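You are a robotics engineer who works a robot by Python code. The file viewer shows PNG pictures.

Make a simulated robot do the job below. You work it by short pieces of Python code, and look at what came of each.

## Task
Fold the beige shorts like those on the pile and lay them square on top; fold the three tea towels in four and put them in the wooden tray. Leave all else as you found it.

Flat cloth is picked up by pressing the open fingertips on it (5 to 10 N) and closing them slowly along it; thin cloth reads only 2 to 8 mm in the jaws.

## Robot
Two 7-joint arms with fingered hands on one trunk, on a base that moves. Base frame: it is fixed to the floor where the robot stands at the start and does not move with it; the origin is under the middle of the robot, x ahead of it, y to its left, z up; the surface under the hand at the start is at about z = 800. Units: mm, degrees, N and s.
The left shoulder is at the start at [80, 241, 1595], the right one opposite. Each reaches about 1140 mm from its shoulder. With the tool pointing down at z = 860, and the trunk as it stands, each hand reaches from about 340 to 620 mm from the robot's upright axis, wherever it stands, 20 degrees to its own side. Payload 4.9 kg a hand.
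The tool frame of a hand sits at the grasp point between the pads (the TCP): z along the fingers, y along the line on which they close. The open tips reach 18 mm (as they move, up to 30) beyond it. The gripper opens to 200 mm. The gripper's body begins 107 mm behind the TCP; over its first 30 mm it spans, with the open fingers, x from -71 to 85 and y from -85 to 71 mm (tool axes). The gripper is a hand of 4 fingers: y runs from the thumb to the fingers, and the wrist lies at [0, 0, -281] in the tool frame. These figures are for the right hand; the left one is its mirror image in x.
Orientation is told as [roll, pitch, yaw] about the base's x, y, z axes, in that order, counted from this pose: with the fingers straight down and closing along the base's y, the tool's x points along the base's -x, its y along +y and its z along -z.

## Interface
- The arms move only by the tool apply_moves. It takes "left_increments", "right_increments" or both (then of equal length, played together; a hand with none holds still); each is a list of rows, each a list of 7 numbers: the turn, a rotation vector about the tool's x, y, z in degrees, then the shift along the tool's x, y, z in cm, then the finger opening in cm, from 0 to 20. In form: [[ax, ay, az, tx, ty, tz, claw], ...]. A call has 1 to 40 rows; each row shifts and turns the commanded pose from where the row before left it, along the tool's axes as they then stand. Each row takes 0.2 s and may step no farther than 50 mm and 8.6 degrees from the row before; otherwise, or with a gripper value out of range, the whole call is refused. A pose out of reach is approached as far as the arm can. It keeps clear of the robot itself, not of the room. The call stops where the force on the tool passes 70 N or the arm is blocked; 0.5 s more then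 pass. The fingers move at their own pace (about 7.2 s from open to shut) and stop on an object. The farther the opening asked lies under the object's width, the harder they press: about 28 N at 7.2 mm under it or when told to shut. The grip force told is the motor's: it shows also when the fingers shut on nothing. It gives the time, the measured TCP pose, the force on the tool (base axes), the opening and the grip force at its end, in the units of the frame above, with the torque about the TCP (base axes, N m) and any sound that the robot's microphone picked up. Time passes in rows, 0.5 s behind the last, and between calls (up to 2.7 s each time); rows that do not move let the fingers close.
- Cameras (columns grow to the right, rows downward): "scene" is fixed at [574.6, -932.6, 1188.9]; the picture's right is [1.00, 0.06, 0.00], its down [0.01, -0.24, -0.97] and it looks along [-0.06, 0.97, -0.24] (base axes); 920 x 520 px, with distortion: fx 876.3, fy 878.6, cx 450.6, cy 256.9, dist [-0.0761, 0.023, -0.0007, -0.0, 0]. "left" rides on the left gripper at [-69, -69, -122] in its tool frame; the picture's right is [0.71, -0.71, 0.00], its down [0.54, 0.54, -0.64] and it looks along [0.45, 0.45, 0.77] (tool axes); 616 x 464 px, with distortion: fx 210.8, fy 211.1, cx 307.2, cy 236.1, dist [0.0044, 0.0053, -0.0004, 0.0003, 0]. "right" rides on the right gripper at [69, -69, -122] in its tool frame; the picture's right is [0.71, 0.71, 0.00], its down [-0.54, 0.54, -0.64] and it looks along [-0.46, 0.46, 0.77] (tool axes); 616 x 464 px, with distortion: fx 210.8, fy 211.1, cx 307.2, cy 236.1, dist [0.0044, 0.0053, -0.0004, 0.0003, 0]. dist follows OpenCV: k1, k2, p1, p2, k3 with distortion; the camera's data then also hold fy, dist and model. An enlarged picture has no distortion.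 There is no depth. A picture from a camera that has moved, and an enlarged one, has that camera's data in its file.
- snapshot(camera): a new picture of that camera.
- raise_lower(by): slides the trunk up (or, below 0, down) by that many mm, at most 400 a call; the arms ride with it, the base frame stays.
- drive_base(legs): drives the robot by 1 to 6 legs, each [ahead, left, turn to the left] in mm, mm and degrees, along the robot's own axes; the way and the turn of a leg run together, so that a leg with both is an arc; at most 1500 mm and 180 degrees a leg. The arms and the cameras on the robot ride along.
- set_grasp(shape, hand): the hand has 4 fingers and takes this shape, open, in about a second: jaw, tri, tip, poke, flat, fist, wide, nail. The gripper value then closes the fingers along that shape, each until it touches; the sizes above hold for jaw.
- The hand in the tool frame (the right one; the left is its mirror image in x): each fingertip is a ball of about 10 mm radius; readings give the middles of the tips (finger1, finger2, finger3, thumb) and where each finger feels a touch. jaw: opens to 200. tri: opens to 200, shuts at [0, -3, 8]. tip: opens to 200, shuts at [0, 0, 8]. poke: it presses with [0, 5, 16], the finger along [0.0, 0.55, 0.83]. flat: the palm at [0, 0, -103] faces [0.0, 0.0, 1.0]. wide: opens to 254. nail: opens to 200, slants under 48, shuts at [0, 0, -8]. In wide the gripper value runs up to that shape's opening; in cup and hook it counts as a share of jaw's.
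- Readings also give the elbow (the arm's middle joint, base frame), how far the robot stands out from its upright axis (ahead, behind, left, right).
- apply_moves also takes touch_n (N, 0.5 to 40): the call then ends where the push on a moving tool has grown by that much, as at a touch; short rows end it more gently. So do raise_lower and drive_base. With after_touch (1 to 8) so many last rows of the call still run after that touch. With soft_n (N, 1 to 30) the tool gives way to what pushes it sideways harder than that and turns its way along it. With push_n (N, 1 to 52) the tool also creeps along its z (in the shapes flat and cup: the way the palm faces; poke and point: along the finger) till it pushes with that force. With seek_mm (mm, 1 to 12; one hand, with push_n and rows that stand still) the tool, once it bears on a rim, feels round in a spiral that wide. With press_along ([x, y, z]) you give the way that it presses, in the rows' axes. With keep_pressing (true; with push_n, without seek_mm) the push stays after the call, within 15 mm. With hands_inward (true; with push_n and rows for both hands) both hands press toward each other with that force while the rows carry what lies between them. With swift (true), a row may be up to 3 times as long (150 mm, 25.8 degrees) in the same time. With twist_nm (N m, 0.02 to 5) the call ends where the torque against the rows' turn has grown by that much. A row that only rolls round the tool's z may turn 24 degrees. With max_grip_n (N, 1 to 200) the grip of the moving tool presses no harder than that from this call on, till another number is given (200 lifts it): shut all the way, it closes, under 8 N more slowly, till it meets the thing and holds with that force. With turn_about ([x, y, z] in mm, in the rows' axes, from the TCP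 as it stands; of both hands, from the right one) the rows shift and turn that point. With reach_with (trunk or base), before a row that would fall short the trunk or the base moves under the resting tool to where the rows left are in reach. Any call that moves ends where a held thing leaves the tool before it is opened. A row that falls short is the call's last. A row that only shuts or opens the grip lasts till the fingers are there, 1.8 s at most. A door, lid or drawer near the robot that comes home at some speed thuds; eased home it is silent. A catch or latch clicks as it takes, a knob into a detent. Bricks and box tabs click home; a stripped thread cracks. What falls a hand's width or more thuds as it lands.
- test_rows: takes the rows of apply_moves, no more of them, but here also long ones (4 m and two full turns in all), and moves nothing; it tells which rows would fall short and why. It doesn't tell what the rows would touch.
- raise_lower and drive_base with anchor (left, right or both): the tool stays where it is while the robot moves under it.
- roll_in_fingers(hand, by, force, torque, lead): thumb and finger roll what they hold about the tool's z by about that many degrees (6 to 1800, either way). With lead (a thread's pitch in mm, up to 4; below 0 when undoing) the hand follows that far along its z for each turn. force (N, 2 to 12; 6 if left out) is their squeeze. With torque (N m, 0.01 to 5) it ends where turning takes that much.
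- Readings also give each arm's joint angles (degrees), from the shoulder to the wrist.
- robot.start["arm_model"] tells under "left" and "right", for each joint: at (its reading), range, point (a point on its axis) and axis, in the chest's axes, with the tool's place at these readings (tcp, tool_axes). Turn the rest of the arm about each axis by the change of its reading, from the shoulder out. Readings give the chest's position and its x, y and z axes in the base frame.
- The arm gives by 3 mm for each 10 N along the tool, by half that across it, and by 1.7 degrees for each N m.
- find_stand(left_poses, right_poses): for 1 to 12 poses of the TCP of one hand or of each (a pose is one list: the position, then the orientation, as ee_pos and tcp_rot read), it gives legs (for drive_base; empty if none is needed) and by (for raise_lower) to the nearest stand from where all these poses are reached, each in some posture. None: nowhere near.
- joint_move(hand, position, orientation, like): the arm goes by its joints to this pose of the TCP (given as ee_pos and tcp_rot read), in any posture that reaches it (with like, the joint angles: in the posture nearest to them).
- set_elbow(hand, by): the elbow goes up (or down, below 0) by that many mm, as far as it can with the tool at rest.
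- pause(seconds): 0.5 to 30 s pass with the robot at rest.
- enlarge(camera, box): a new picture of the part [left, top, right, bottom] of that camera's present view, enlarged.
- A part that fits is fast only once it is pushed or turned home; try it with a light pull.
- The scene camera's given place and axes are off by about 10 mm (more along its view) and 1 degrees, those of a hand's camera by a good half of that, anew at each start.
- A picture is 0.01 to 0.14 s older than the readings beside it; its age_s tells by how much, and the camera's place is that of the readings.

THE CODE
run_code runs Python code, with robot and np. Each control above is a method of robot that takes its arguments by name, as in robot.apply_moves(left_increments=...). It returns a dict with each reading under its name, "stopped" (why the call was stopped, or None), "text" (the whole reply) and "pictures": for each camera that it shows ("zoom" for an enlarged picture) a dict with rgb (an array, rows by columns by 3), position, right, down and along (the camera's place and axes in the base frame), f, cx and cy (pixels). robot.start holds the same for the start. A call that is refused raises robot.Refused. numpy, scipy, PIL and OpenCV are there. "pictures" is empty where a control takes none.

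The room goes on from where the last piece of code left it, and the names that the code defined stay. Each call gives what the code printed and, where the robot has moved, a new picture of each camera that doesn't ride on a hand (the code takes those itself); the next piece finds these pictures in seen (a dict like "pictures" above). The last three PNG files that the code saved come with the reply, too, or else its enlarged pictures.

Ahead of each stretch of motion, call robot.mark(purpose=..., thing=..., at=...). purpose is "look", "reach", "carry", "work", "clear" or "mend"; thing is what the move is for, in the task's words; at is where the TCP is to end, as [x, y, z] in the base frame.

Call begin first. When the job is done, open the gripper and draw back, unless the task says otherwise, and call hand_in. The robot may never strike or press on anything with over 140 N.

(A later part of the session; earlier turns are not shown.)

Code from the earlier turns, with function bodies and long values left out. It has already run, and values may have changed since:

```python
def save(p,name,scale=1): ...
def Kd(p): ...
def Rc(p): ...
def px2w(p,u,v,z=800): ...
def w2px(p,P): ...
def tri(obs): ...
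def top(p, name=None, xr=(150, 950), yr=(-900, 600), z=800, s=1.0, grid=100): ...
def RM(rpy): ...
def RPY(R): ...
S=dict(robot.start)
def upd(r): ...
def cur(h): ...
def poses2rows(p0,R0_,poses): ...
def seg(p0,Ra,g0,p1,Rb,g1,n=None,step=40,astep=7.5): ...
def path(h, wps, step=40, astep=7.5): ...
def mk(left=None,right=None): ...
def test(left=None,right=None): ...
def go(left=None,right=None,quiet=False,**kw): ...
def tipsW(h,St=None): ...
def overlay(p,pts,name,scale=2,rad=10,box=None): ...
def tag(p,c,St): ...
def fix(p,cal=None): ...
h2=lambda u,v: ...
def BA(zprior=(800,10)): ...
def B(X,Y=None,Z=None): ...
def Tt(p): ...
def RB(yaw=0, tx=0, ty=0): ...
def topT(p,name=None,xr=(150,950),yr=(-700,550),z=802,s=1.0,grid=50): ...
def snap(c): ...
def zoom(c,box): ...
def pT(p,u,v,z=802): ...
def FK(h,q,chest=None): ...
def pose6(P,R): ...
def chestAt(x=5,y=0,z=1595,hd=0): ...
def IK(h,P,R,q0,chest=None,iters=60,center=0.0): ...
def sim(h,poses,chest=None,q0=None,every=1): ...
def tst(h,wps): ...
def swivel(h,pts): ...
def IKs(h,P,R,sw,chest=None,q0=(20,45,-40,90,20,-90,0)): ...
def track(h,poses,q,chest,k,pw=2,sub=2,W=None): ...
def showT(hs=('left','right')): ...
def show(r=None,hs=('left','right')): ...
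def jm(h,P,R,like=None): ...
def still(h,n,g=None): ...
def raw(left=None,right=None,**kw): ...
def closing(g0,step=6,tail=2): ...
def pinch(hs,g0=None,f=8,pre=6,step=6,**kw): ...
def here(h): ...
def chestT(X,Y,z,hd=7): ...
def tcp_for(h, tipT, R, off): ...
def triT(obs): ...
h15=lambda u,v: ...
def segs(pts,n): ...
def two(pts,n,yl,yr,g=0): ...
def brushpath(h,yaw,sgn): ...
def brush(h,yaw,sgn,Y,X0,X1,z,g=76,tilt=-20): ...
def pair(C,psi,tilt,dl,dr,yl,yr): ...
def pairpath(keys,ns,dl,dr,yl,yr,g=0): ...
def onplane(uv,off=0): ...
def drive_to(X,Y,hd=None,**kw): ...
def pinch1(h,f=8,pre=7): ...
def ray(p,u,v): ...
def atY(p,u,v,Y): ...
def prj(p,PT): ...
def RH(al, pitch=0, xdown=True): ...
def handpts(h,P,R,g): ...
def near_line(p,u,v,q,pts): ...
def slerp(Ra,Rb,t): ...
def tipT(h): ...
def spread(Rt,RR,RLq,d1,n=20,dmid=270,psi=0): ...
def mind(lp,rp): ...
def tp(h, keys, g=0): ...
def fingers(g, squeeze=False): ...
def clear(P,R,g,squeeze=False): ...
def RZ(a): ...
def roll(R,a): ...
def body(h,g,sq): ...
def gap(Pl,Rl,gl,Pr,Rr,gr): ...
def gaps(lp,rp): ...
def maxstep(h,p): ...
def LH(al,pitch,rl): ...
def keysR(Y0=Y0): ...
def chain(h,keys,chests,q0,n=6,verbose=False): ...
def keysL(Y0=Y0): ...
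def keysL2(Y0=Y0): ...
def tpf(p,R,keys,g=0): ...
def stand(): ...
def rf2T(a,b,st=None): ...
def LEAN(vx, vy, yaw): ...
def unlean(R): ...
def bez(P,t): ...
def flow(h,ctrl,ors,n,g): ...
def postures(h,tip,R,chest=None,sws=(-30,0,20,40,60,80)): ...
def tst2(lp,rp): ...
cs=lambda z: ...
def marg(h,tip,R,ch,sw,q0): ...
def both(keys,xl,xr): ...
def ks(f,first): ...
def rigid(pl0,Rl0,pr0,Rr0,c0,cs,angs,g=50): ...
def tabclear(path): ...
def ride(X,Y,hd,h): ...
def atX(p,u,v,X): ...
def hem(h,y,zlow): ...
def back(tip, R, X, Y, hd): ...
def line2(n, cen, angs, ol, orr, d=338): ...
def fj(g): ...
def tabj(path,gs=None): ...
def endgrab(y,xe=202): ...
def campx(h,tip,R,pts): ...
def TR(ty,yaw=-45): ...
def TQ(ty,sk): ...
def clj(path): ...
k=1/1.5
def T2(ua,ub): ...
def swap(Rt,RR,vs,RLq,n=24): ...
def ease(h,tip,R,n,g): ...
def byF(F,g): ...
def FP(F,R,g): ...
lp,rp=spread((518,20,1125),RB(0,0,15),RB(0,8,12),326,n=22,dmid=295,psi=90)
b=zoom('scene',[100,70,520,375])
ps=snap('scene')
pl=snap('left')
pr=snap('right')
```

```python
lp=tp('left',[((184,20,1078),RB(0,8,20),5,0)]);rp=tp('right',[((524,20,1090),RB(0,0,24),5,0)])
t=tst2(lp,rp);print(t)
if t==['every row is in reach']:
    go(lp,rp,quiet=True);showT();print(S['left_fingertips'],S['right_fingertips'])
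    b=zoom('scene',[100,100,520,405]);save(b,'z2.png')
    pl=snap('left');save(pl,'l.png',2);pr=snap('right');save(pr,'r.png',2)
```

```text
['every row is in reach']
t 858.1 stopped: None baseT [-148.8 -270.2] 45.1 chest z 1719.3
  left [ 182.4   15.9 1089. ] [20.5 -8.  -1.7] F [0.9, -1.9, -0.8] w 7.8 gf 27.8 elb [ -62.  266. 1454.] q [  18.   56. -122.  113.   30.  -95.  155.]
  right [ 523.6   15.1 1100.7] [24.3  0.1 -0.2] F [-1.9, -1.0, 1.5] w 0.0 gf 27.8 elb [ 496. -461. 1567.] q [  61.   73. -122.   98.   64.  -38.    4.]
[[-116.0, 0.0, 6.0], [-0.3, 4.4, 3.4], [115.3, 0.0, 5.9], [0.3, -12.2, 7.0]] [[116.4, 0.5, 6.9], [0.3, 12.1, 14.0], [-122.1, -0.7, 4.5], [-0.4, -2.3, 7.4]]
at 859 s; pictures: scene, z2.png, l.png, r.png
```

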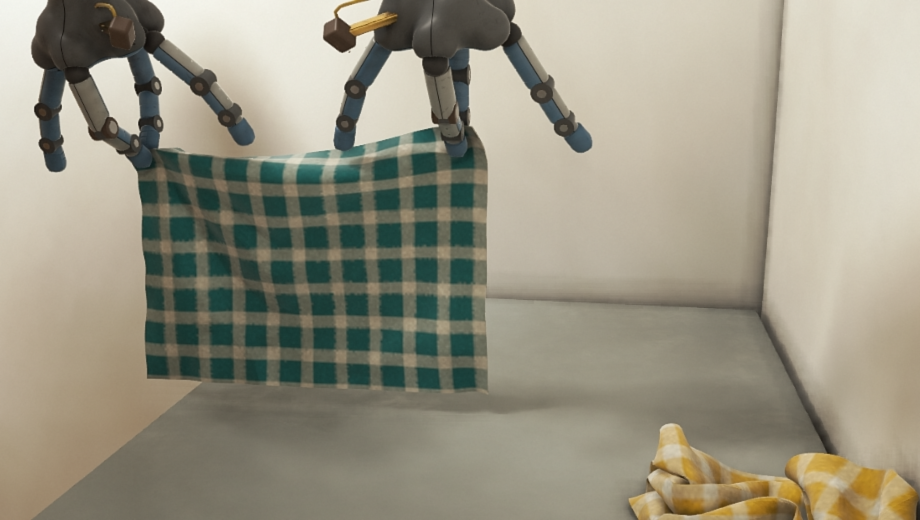

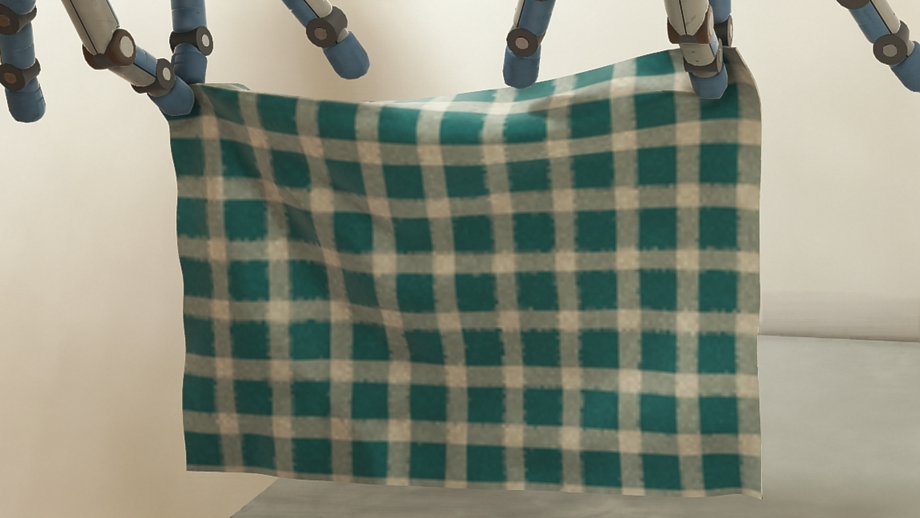

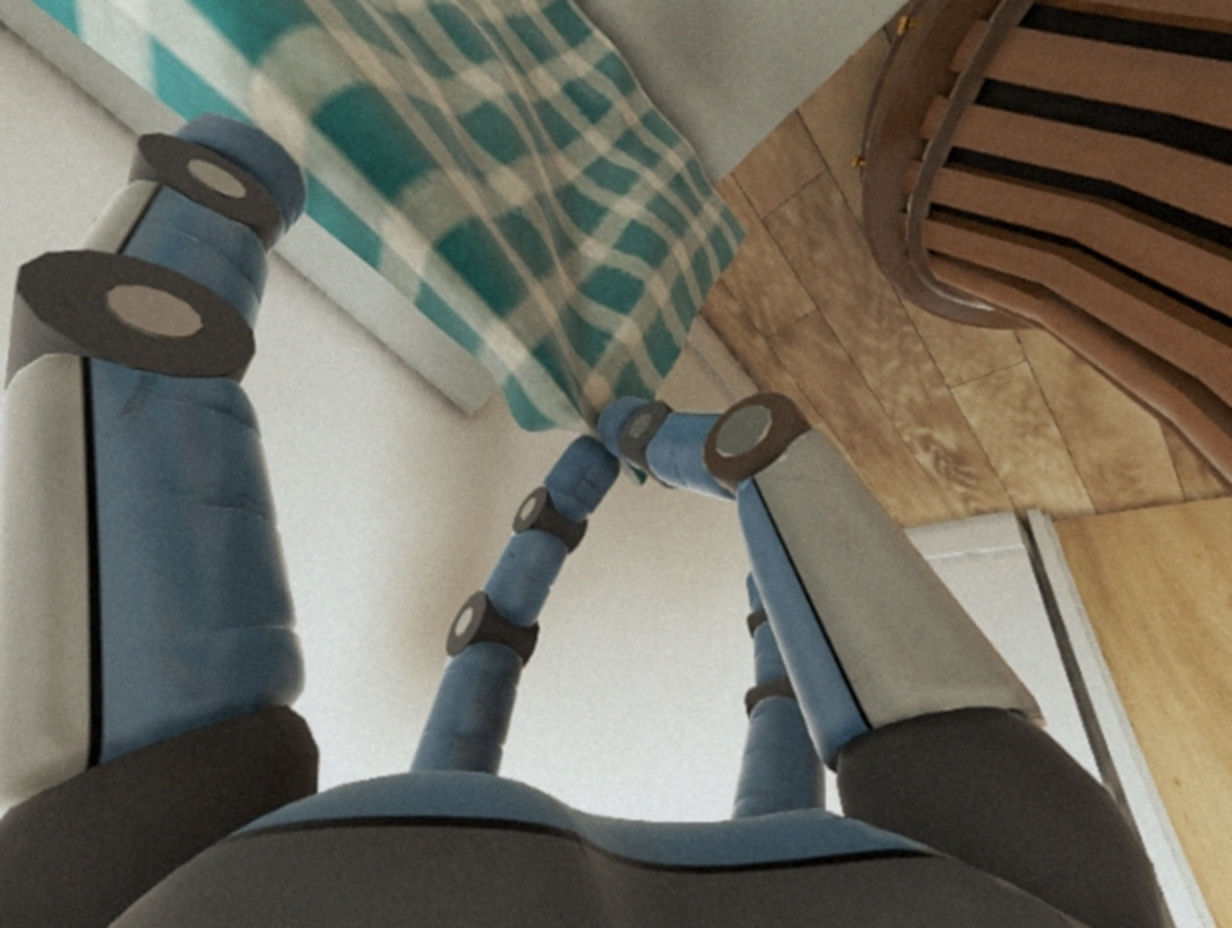

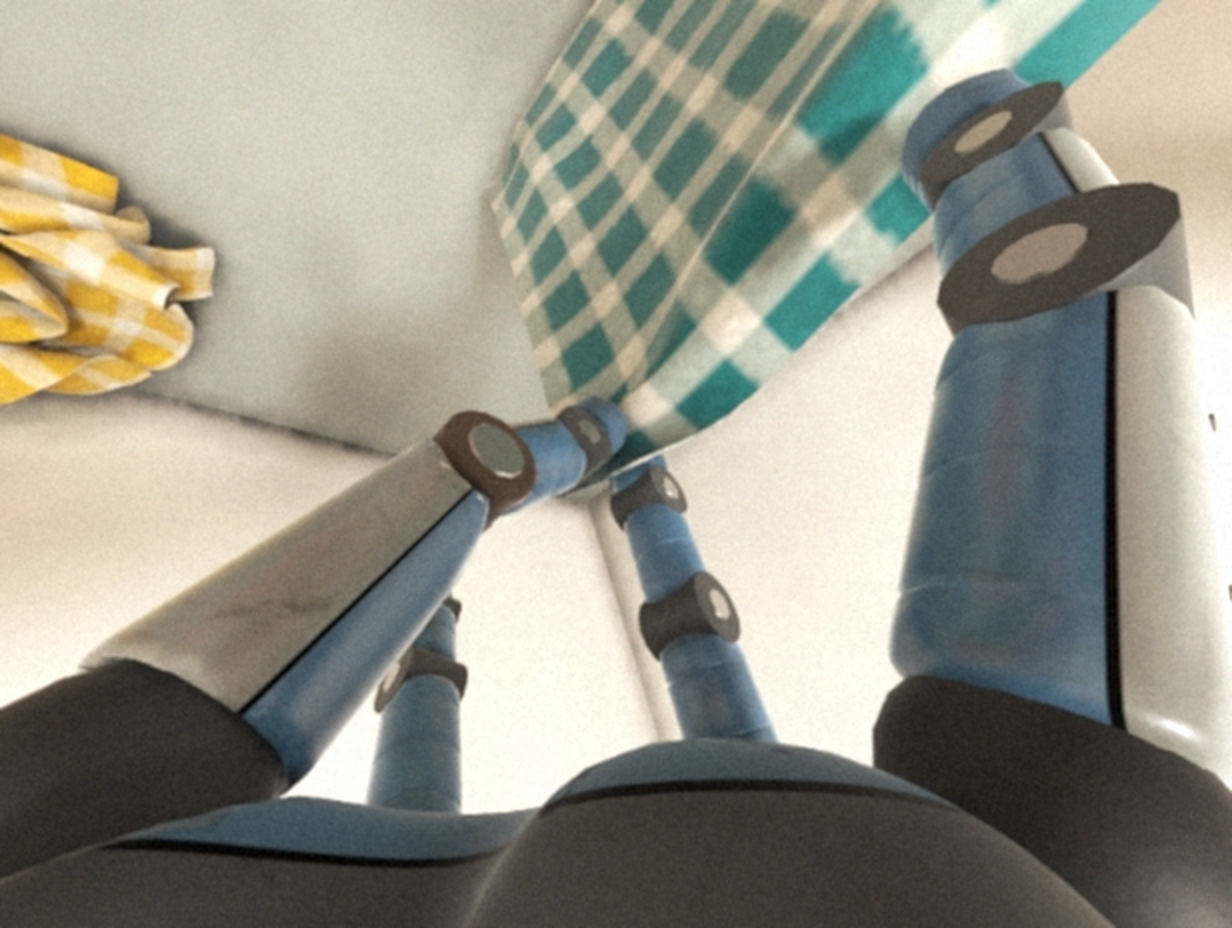

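```python
lp=tp('left',[((181,22,1061),RB(0,8,18),1,0),((180,58,1030),RB(0,8,17),3,0),((180,193,925),RB(0,8,18),10,0)])
rp=tp('right',[((525,22,1073),RB(0,0,22),1,0),((525,58,1042),RB(0,0,20),3,0),((525,200,932),RB(0,0,20),10,0)])
t=tst2(lp,rp);print(t);sim('left',lp,every=100);sim('right',rp,every=100)
if t==['every row is in reach']:
    robot.mark(purpose='work',thing='green tea towel',at=list(map(float,B(525,200,932))))
    go(lp,rp,quiet=True);showT();print(S['left_fingertips'],S['right_fingertips'])
    b=zoom('scene',[100,200,560,460]);save(b,'z2.png')
    pl=snap('left');save(pl,'l.png',2);pr=snap('right');save(pr,'r.png',2)
```

```text
['every row is in reach']
left [ 179.   18. 1072.] err 0 0 q [  19.   56. -122.  112.   30.  -90.  154.] elbT [ -70.  270. 1451.]
left [178. 189. 936.] err 0 0 q [  29.   57. -131.   90.   28.  -64.  142.] elbT [-125.  298. 1453.]
right [ 525.   18. 1084.] err 0 0 q [  58.   72. -123.   94.   66.  -39.    3.] elbT [ 500. -441. 1561.]
right [525. 196. 943.] err 0 0 q [  23.   56. -109.   44.   84.  -35.  -20.] elbT [ 407. -209. 1458.]
t 862.6 stopped: None baseT [-148.8 -270.2] 45.1 chest z 1719.2
  left [178.2 189.4 936.1] [18.1 -7.8 -1.1] F [1.7, -0.9, -1.5] w 7.8 gf 28.0 elb [-142.  294. 1440.] q [  31.   55. -130.   91.   26.  -66.  140.]
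  right [524.8 197.5 942.3] [19.9  0.   0.1] F [-3.4, -1.0, 1.1] w 0.0 gf 27.8 elb [ 408. -215. 1458.] q [  25.   56. -109.   46.   82.  -35.  -18.]
[[-116.0, 0.0, 6.0], [-0.3, 4.4, 3.4], [115.3, 0.0, 5.9], [0.3, -12.2, 7.0]] [[116.4, 0.5, 6.9], [0.3, 12.1, 14.0], [-122.1, -0.7, 4.5], [-0.4, -2.3, 7.4]]
at 863 s; pictures: scene, z2.png, l.png, r.png
```

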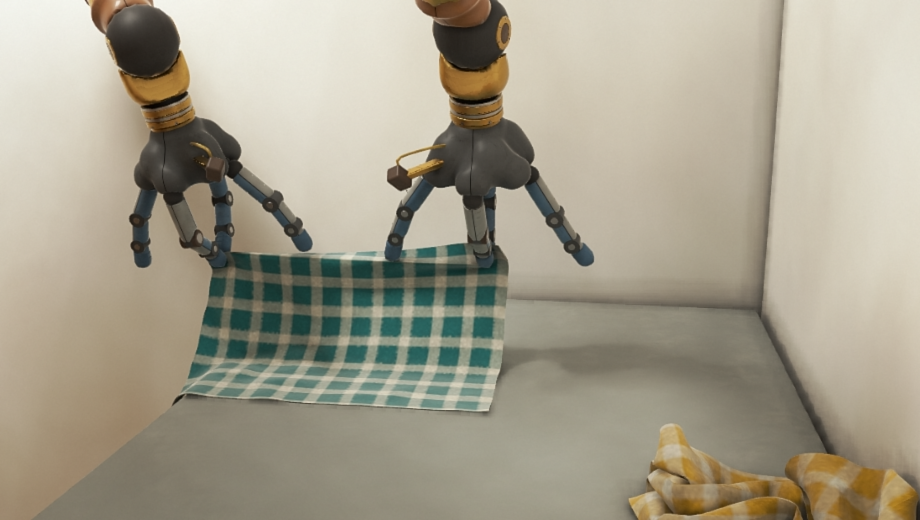

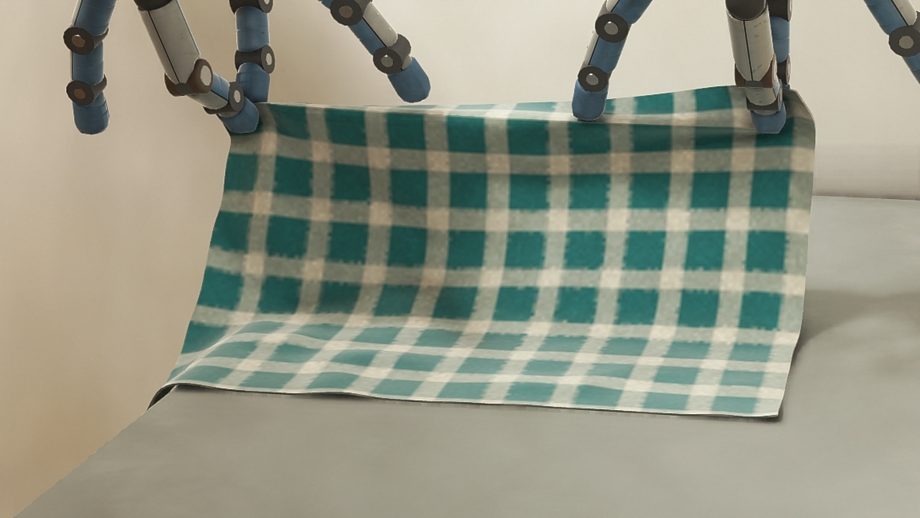

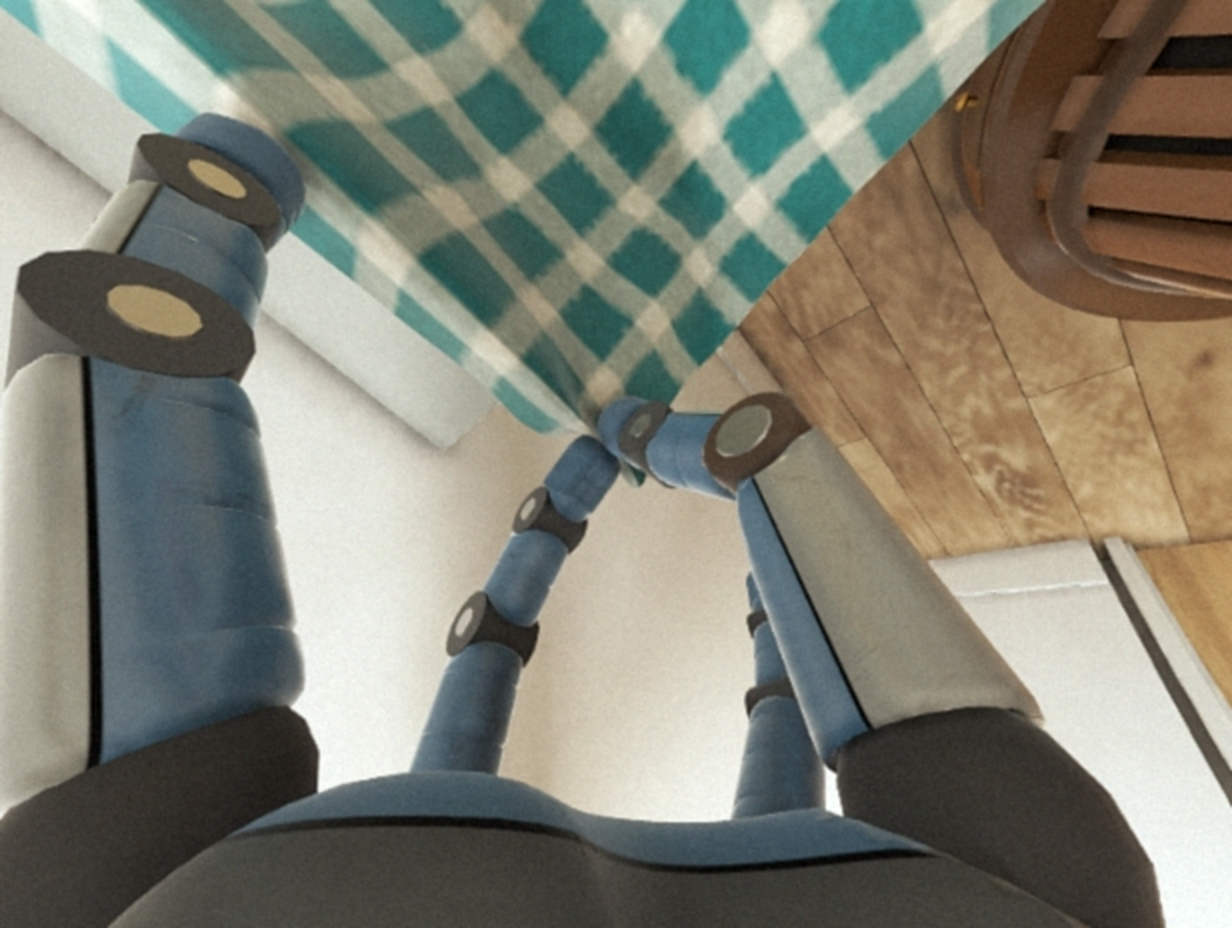

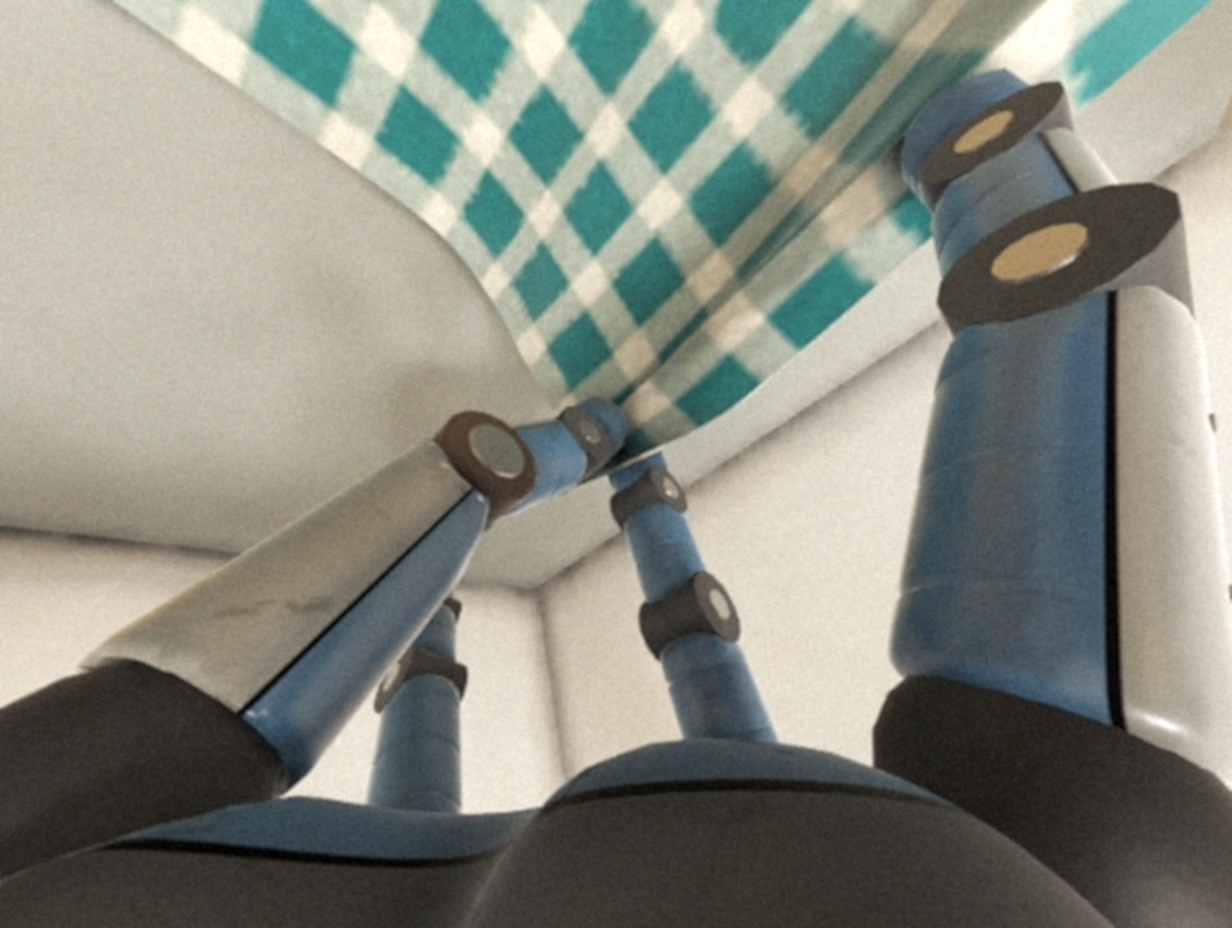

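```python
for uv in [(178,384),(300,391),(450,402),(600,409),(779,416),(797,345)]: print(uv,pT(b,*uv,804).round())
ps=snap('scene')
# check the scene camera against the known fingertips
for h in('left','right'):
    P,R=cur(h)
    for i in(0,2,3):
        p=Tt(P+R@np.array(S[h+'_fingertips'][i]));print(h,i,p.round(),np.round(prj(b,p)))
pr=snap('right');print(pT(pr,55,0,804).round(),pT(pr,200,100,804).round())
```

```text
(178, 384) [206.  21. 804.]
(300, 391) [280.  23. 804.]
(450, 402) [370.  22. 804.]
(600, 409) [456.  27. 804.]
(779, 416) [555.  34. 804.]
(797, 345) [551. 141. 804.]
left 0 [294. 189. 946.] [412.  86.]
left 2 [ 65. 193. 915.] [ 93. 119.]
left 3 [179. 180. 926.] [241. 114.]
right 0 [408. 200. 936.] [589. 104.]
right 2 [647. 199. 938.] [966. 115.]
right 3 [525. 198. 935.] [769. 114.]
[555.  51. 804.] [550. 135. 804.]
at 863 s; pictures: none, as the robot has not moved
```

```python
KL=[(161,898,24),(134,888,30),(107,867,35),(90,845,38),(84,828,38),(67,827,40)]
KR=[(168,912,24),(138,902,30),(108,878,35),(89,852,38),(83,832,38),(63,830,40)]
lp=tp('left',[((182,y,z),RB(0,9,l),2,0) for y,z,l in KL]);rp=tp('right',[((527,y,z),RB(0,-4,l),2,0) for y,z,l in KR])
t=tst2(lp,rp);print(t,[tabclear([p]) for p in lp[-4:]],[tabclear([p]) for p in rp[-4:]])
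if t==['every row is in reach']:
    go(lp,rp,quiet=True);showT();print(S['left_fingertips'],S['right_fingertips'])
    b=zoom('scene',[120,280,560,460]);save(b,'z2.png')
    pl=snap('left');save(pl,'l.png',2);pr=snap('right');save(pr,'r.png',2)
```

```text
['every row is in reach'] [23, 17, 17, 16] [21, 11, 10, 9]
t 866.2 stopped: None baseT [-148.8 -270.2] 45.1 chest z 1719.5
  left [180.5  57.6 835.8] [40.1 -8.3 -3.1] F [0.2, 2.1, -0.2] w 7.9 gf 28.2 elb [ -93.   90. 1323.] q [   3.   30. -114.   61.    1.  -81.  151.]
  right [527.8  53.3 840.4] [40.1  3.7  1.3] F [-2.9, -1.8, 0.9] w 0.0 gf 28.1 elb [ 332. -335. 1350.] q [ 44.  34. -86.  35. 107. -32. -87.]
[[-116.0, 0.0, 6.0], [-0.3, 4.4, 3.4], [115.3, 0.0, 5.9], [0.3, -12.2, 7.0]] [[116.4, 0.5, 6.9], [0.3, 12.1, 14.0], [-122.1, -0.7, 4.5], [-0.4, -2.3, 7.4]]
at 867 s; pictures: scene, z2.png, l.png, r.png
```

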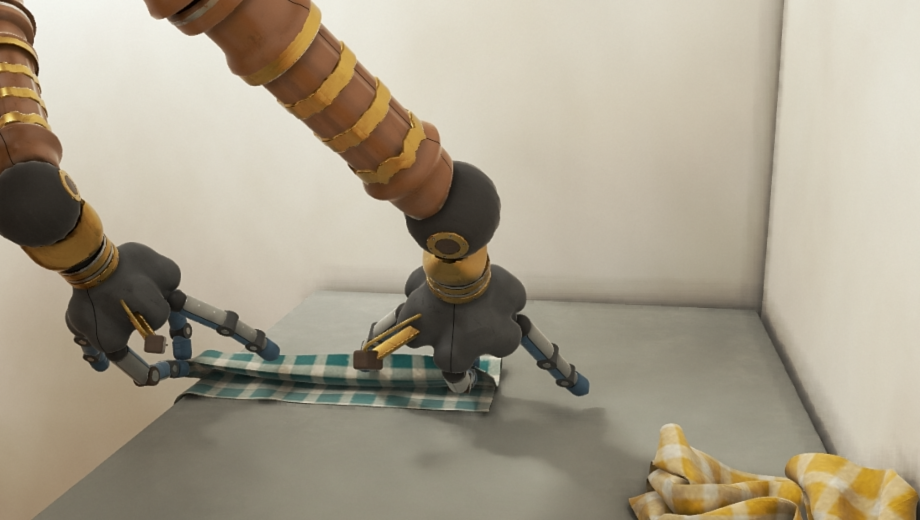

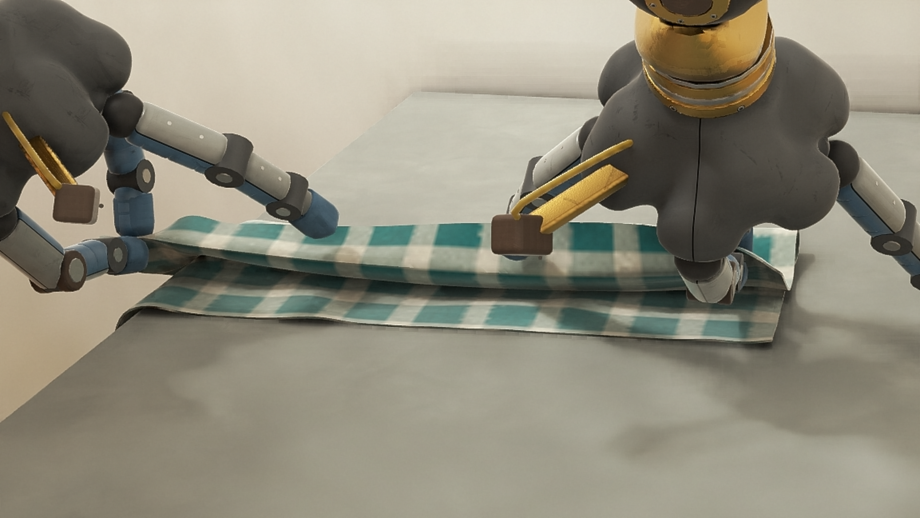

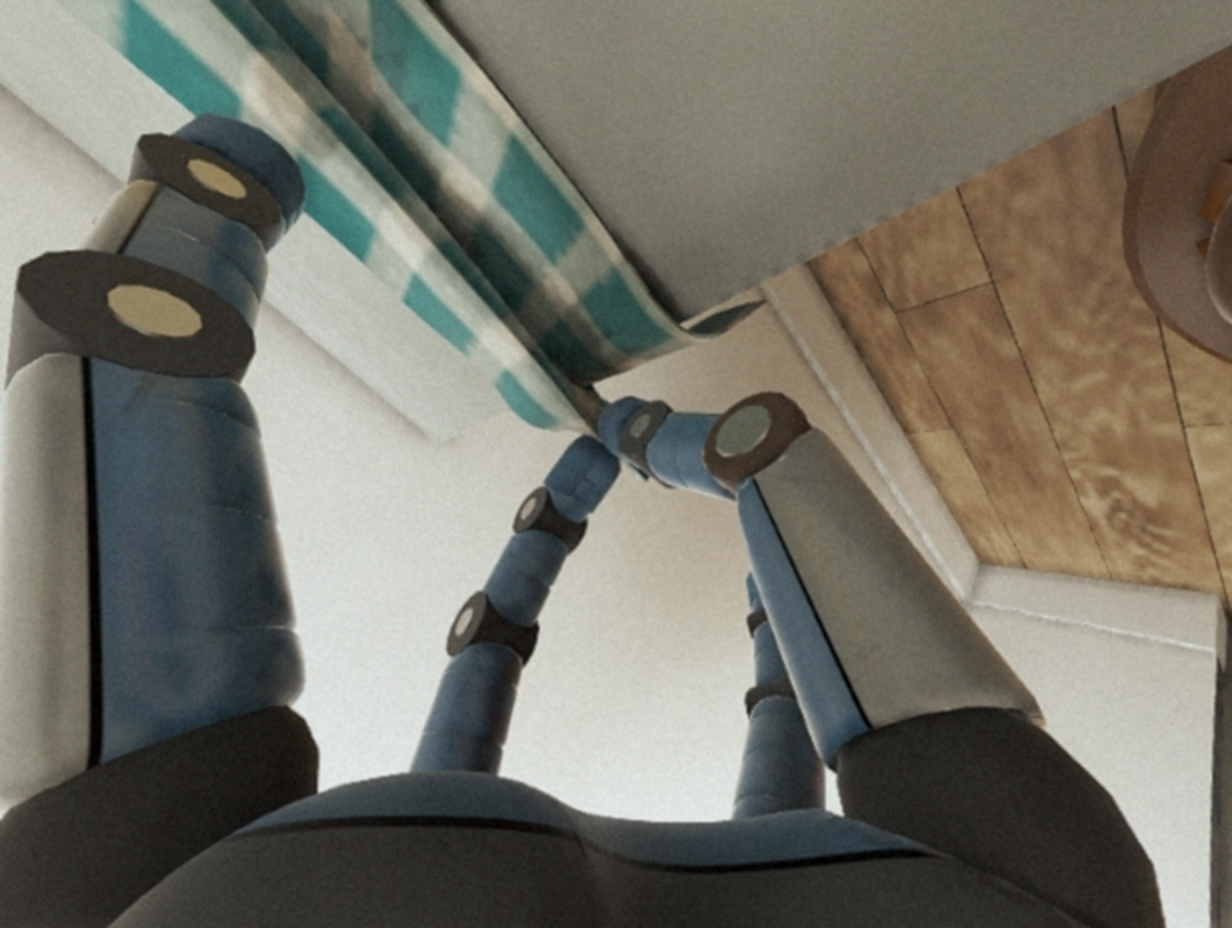

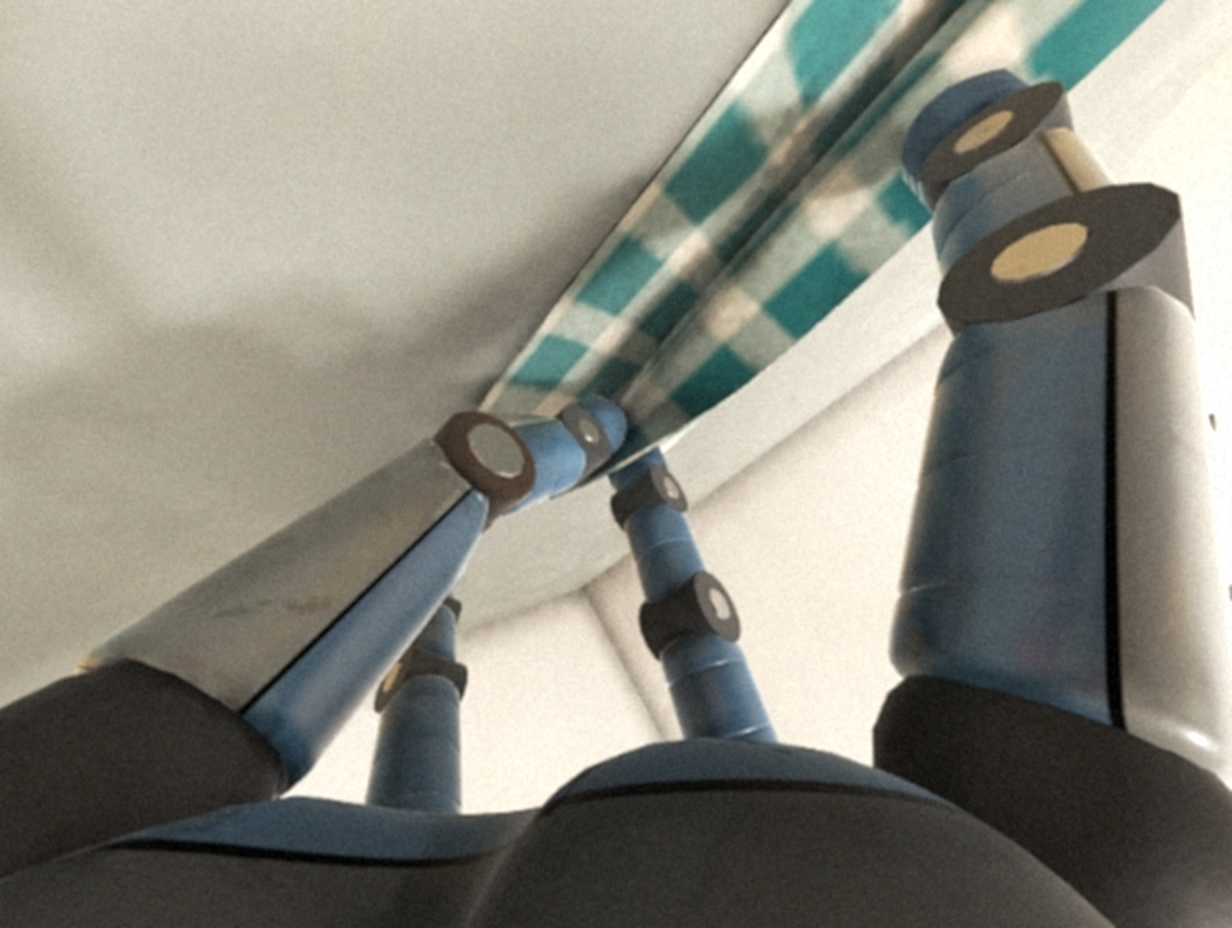

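```python
robot.mark(purpose='clear',thing='green tea towel',at=list(map(float,B(182,67,827))))
raw(left=still('left',2,24)+still('left',1,24));print(S['left_fingertips'])
b=zoom('scene',[120,280,560,460]);save(b,'z2.png')
a=zoom('left',[60,0,400,255]);save(a,'z1.png',1.5);pr=snap('right');save(pr,'r.png',2)
```

```text
t 868.9 stopped: None baseT [-148.8 -270.2] 45.1 chest z 1719.5
  left [179.5  58.3 836. ] [40.2 -8.3 -3.1] F [-0.5, 2.0, -0.2] w 24.0 gf 0.1 elb [ -94.   91. 1323.] q [   3.   30. -114.   61.    1.  -81.  151.]
[[-145.8, -0.2, -13.3], [0.2, 22.0, 8.2], [136.9, 0.4, -5.9], [0.5, -21.0, 7.7]]
at 869 s; pictures: scene, z2.png, z1.png, r.png
```

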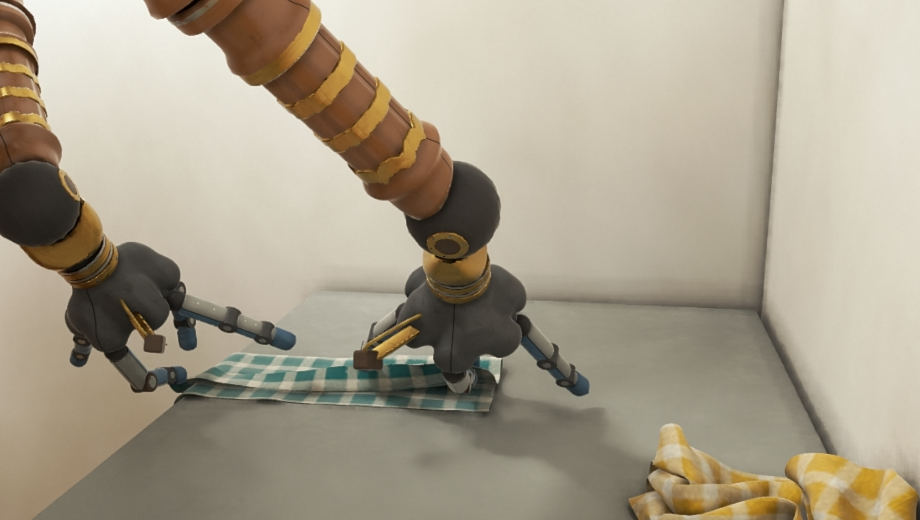

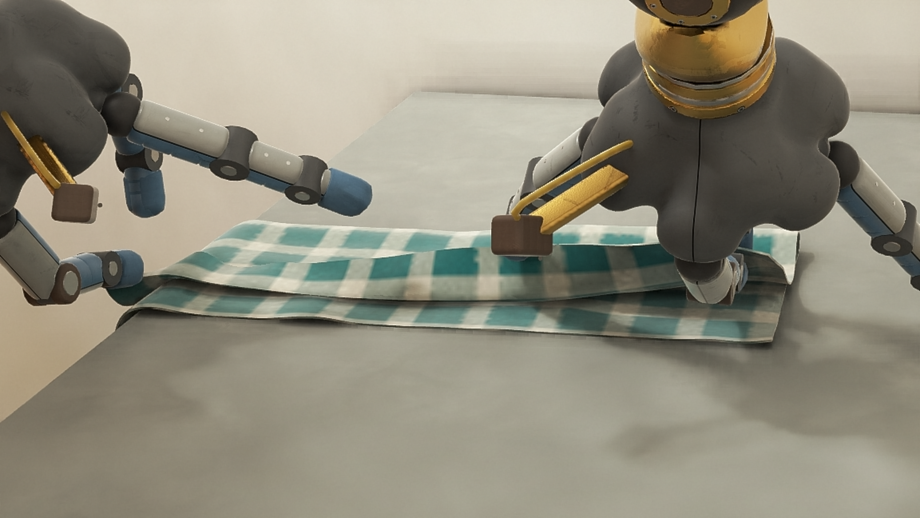

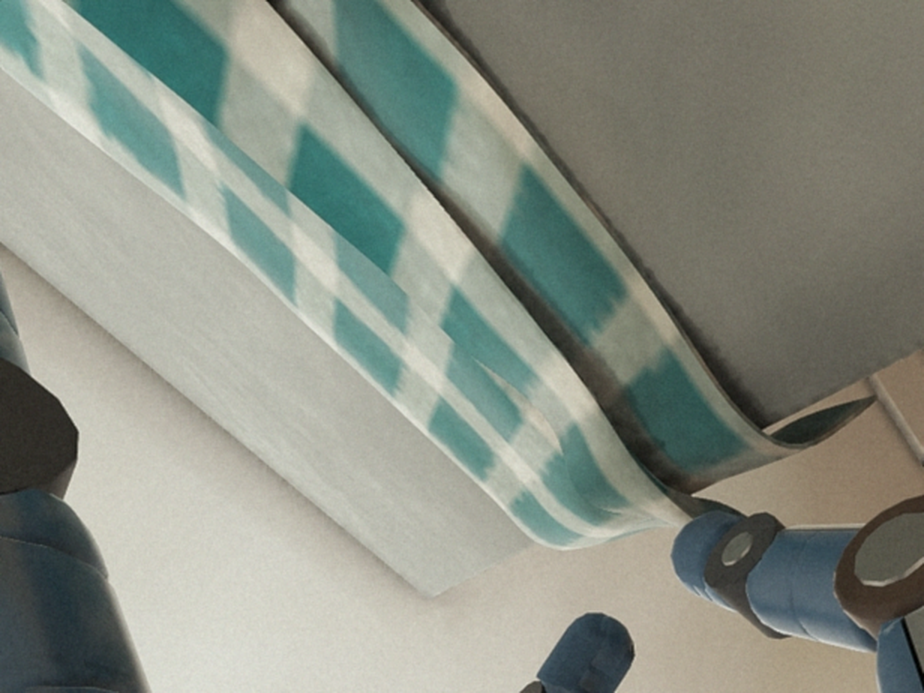

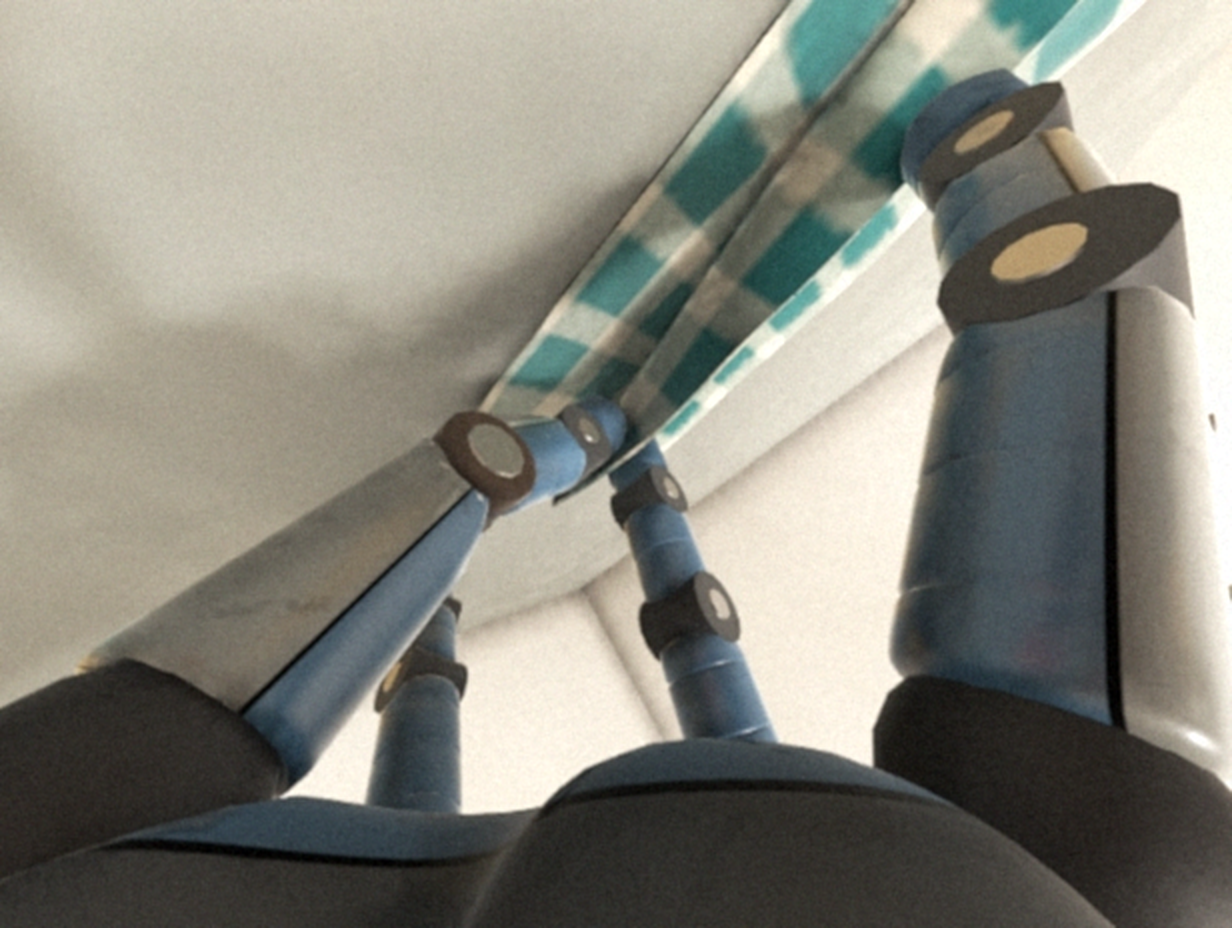

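```python
b=zoom('scene',[165,335,365,425]);save(b,'z2.png')
a2=zoom('left',[200,100,340,220]);save(a2,'z1.png',1.5)
```

```text
at 869 s; pictures: z2.png, z1.png
```

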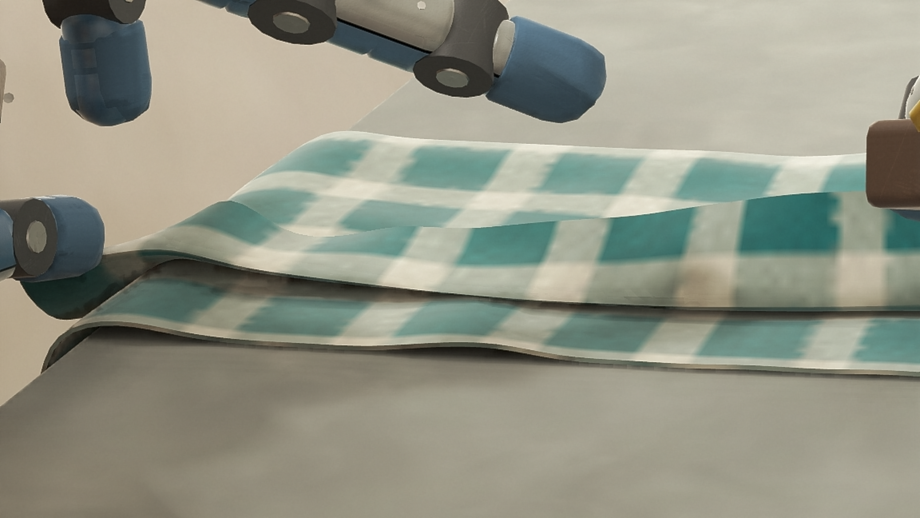

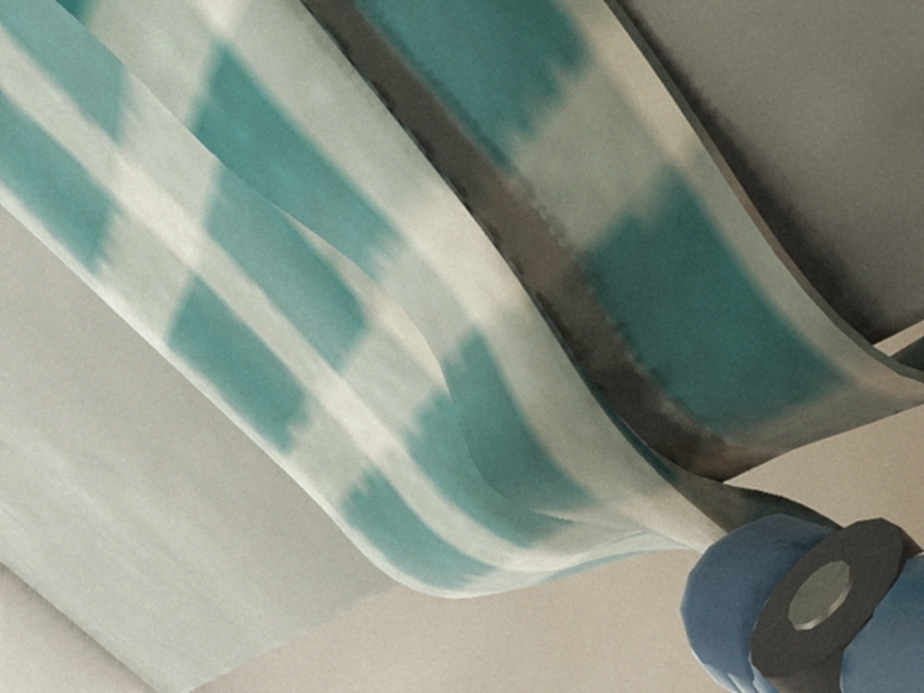

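```python
for nm,c_,ua,ub in [('bump',a2,(505,497),(228,201)),('e2',a2,(450,395),(277,230)),('e3a',a2,(372,275),(335,237)),('e3b',a2,(190,135),(418,227)),('e4a',a,(390,275),(473,227)),('e4b',a,(290,188),(557,221)),('e5a',a,(215,125),(612,217)),('e5b',a,(85,20),(697,207)),
 ('f3',a2,(480,230),(265,272)),('f4',a,(440,205),(400,293)),('f5',a,(290,25),(560,303))]:
    print(nm,triT([(c_,ua[0]*k,ua[1]*k),(b,*ub)]))
print([pT(b,*uv,815).round() for uv in [(340,133),(600,148),(850,155)]])
```

```text
bump (array([209.,  88., 812.]), array([0.2, 0.2]))
e2 (array([224.,  86., 806.]), array([1.1, 1.1]))
e3a (array([242.,  82., 806.]), array([0., 0.]))
e3b (array([266.,  80., 812.]), array([0.6, 0.6]))
e4a (array([282.,  79., 812.]), array([0.2, 0.2]))
e4b (array([306.,  78., 816.]), array([0., 0.]))
e5a (array([321.,  77., 819.]), array([0.3, 0.3]))
e5b (array([344.,  77., 823.]), array([0.5, 0.5]))
f3 (array([235.,  54., 807.]), array([0.1, 0.1]))
f4 (array([275.,  47., 808.]), array([1.3, 1.3]))
f5 (array([315.,  54., 804.]), array([0.1, 0.1]))
[array([220., 134., 815.]), array([296., 135., 815.]), array([365., 141., 815.])]
at 869 s; pictures: none, as the robot has not moved
```

```python
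IDL=np.array([-145.8,-0.2,-13.3])
def byI(I,R,g=24,v=IDL): return (B(np.array(I,float))-R@v,R,g)
def ipath(h,keys,g=24,v=IDL):
    P,R=cur(h);p=Tt(P+R@v);out=[]
    for q,Q,n in keys:
        q=np.array(q,float)
        for i in range(1,n+1): out.append(byI(p+(q-p)*i/n,slerp(R,Q,i/n),g,v))
        p,R=q,Q
    return out
Rs=RB(-10,-22,12)
lp=ipath('left',[((322,40,872),RB(0,4,36),2),((335,75,866),RB(-5,-10,22),3),((352,108,845),Rs,3),((352,108,818),Rs,2),((350,45,817),Rs,4)])
rp=tp('right',[((527,62,831),RZ(14)@RB(0,-6,45),5,0)]);rp+= [rp[-1]]*(len(lp)-len(rp))
print(tst2(lp,rp),gaps(lp,rp),[tabclear([p]) for p in lp],tabclear(rp),maxstep('left',lp))
for P,R,g in lp[::2]: print(Tt(P+R@np.array([0,-21,8])).round(),Tt(P+R@np.array([0,22,8])).round())
sim('left',lp,every=6)
```

```text
['right hand would fall short: row 4, 5 (row 4: the arm is stretched; short by 1.0 mm and 3.0 degrees; the last pose is in reach with the trunk moved by -150.0 mm; with reach_with the robot looks for a place from which the rows are in reach)'] [55, 57, 57, 61, 69, 71, 76, 82, 84, 86, 74, 63, 54, 47] [18, 25, 33, 43, 47, 40, 33, 26, 12, -1, -1, -2, -2, -2] 9 (18, np.float64(7.1))
[180.  43. 825.] [178.  77. 851.]
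[180.  48. 845.] [181.  85. 867.]
[186.  71. 868.] [191. 111. 884.]
[200.  97. 877.] [207. 138. 887.]
[208. 111. 868.] [216. 153. 874.]
[207.  95. 854.] [216. 137. 860.]
[206.  64. 854.] [215. 106. 859.]
left [178.  55. 844.] err 0 0 q [   4.   30. -113.   63.    4.  -82.  148.] elbT [ -91.   97. 1326.]
left [206. 115. 889.] err 0 0 q [  4.  40. -97.  56.  40. -83. 107.] elbT [ -39.  148. 1375.]
left [213.  83. 864.] err 0 0 q [-10.  40. -91.  41.  48. -79. 100.] elbT [   3.   95. 1379.]
left [213.  67. 864.] err 0 0 q [-11.  40. -90.  41.  48. -79. 101.] elbT [   3.   89. 1377.]
at 869 s; pictures: scene
```

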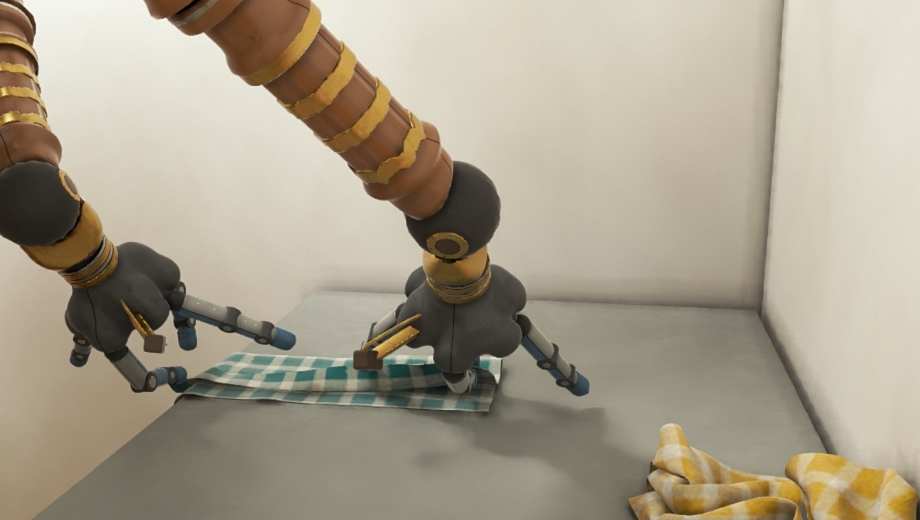

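```python
robot.mark(purpose='mend',thing='turned-back hem of the green tea towel',at=list(map(float,B(213,67,864))))
upd(robot.raise_lower(by=-60,anchor='both'));showT()
lp=ipath('left',[((322,40,872),RB(0,4,36),2),((335,75,866),RB(-5,-10,22),3),((352,108,845),Rs,3),((352,108,818),Rs,2),((350,45,817),Rs,4)])
rp=tp('right',[((527,62,831),RZ(14)@RB(0,-6,45),5,0)])
t=tst2(lp,rp);print(t)
if t==['every row is in reach'] and not S['stopped']:
    go(lp,rp,quiet=True);showT();print(S['right_fingertips'])
    b=zoom('scene',[150,300,530,440]);save(b,'z2.png')
    pl=snap('left');save(pl,'l.png',2)
```

```text
t 870.8 stopped: None baseT [-148.8 -270.2] 45.1 chest z 1660.5
  left [180.1  58.7 837. ] [40.2 -8.4 -3. ] F [-0.4, 1.5, -0.4] w 23.8 gf 0.2 elb [-102.  134. 1276.] q [  11.   33. -119.   75.    2.  -90.  149.]
  right [528.2  52.4 841.7] [40.   3.7  1.3] F [-1.9, -1.9, 0.6] w 0.0 gf 27.9 elb [ 362. -405. 1311.] q [  58.   40. -104.   56.   95.  -29.  -64.]
['every row is in reach']
t 874.5 stopped: None baseT [-148.8 -270.2] 45.1 chest z 1659.8
  left [212.6  67.1 862.8] [ 8.4 23.8 -8.2] F [-0.8, -0.6, 1.4] w 23.8 gf 0.1 elb [ -25.  140. 1320.] q [  0.  41. -94.  59.  45. -90. 106.]
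  right [530.6  54.7 837.9] [45.   5.3 16. ] F [-2.3, -1.5, 1.3] w 0.0 gf 28.3 elb [ 362. -337. 1312.] q [ 45.  38. -86.  35. 112. -48. -98.]
[[116.4, 0.5, 6.9], [0.3, 12.1, 14.0], [-122.1, -0.7, 4.5], [-0.2, -2.7, 8.0]]
at 875 s; pictures: scene, z2.png, l.png
```

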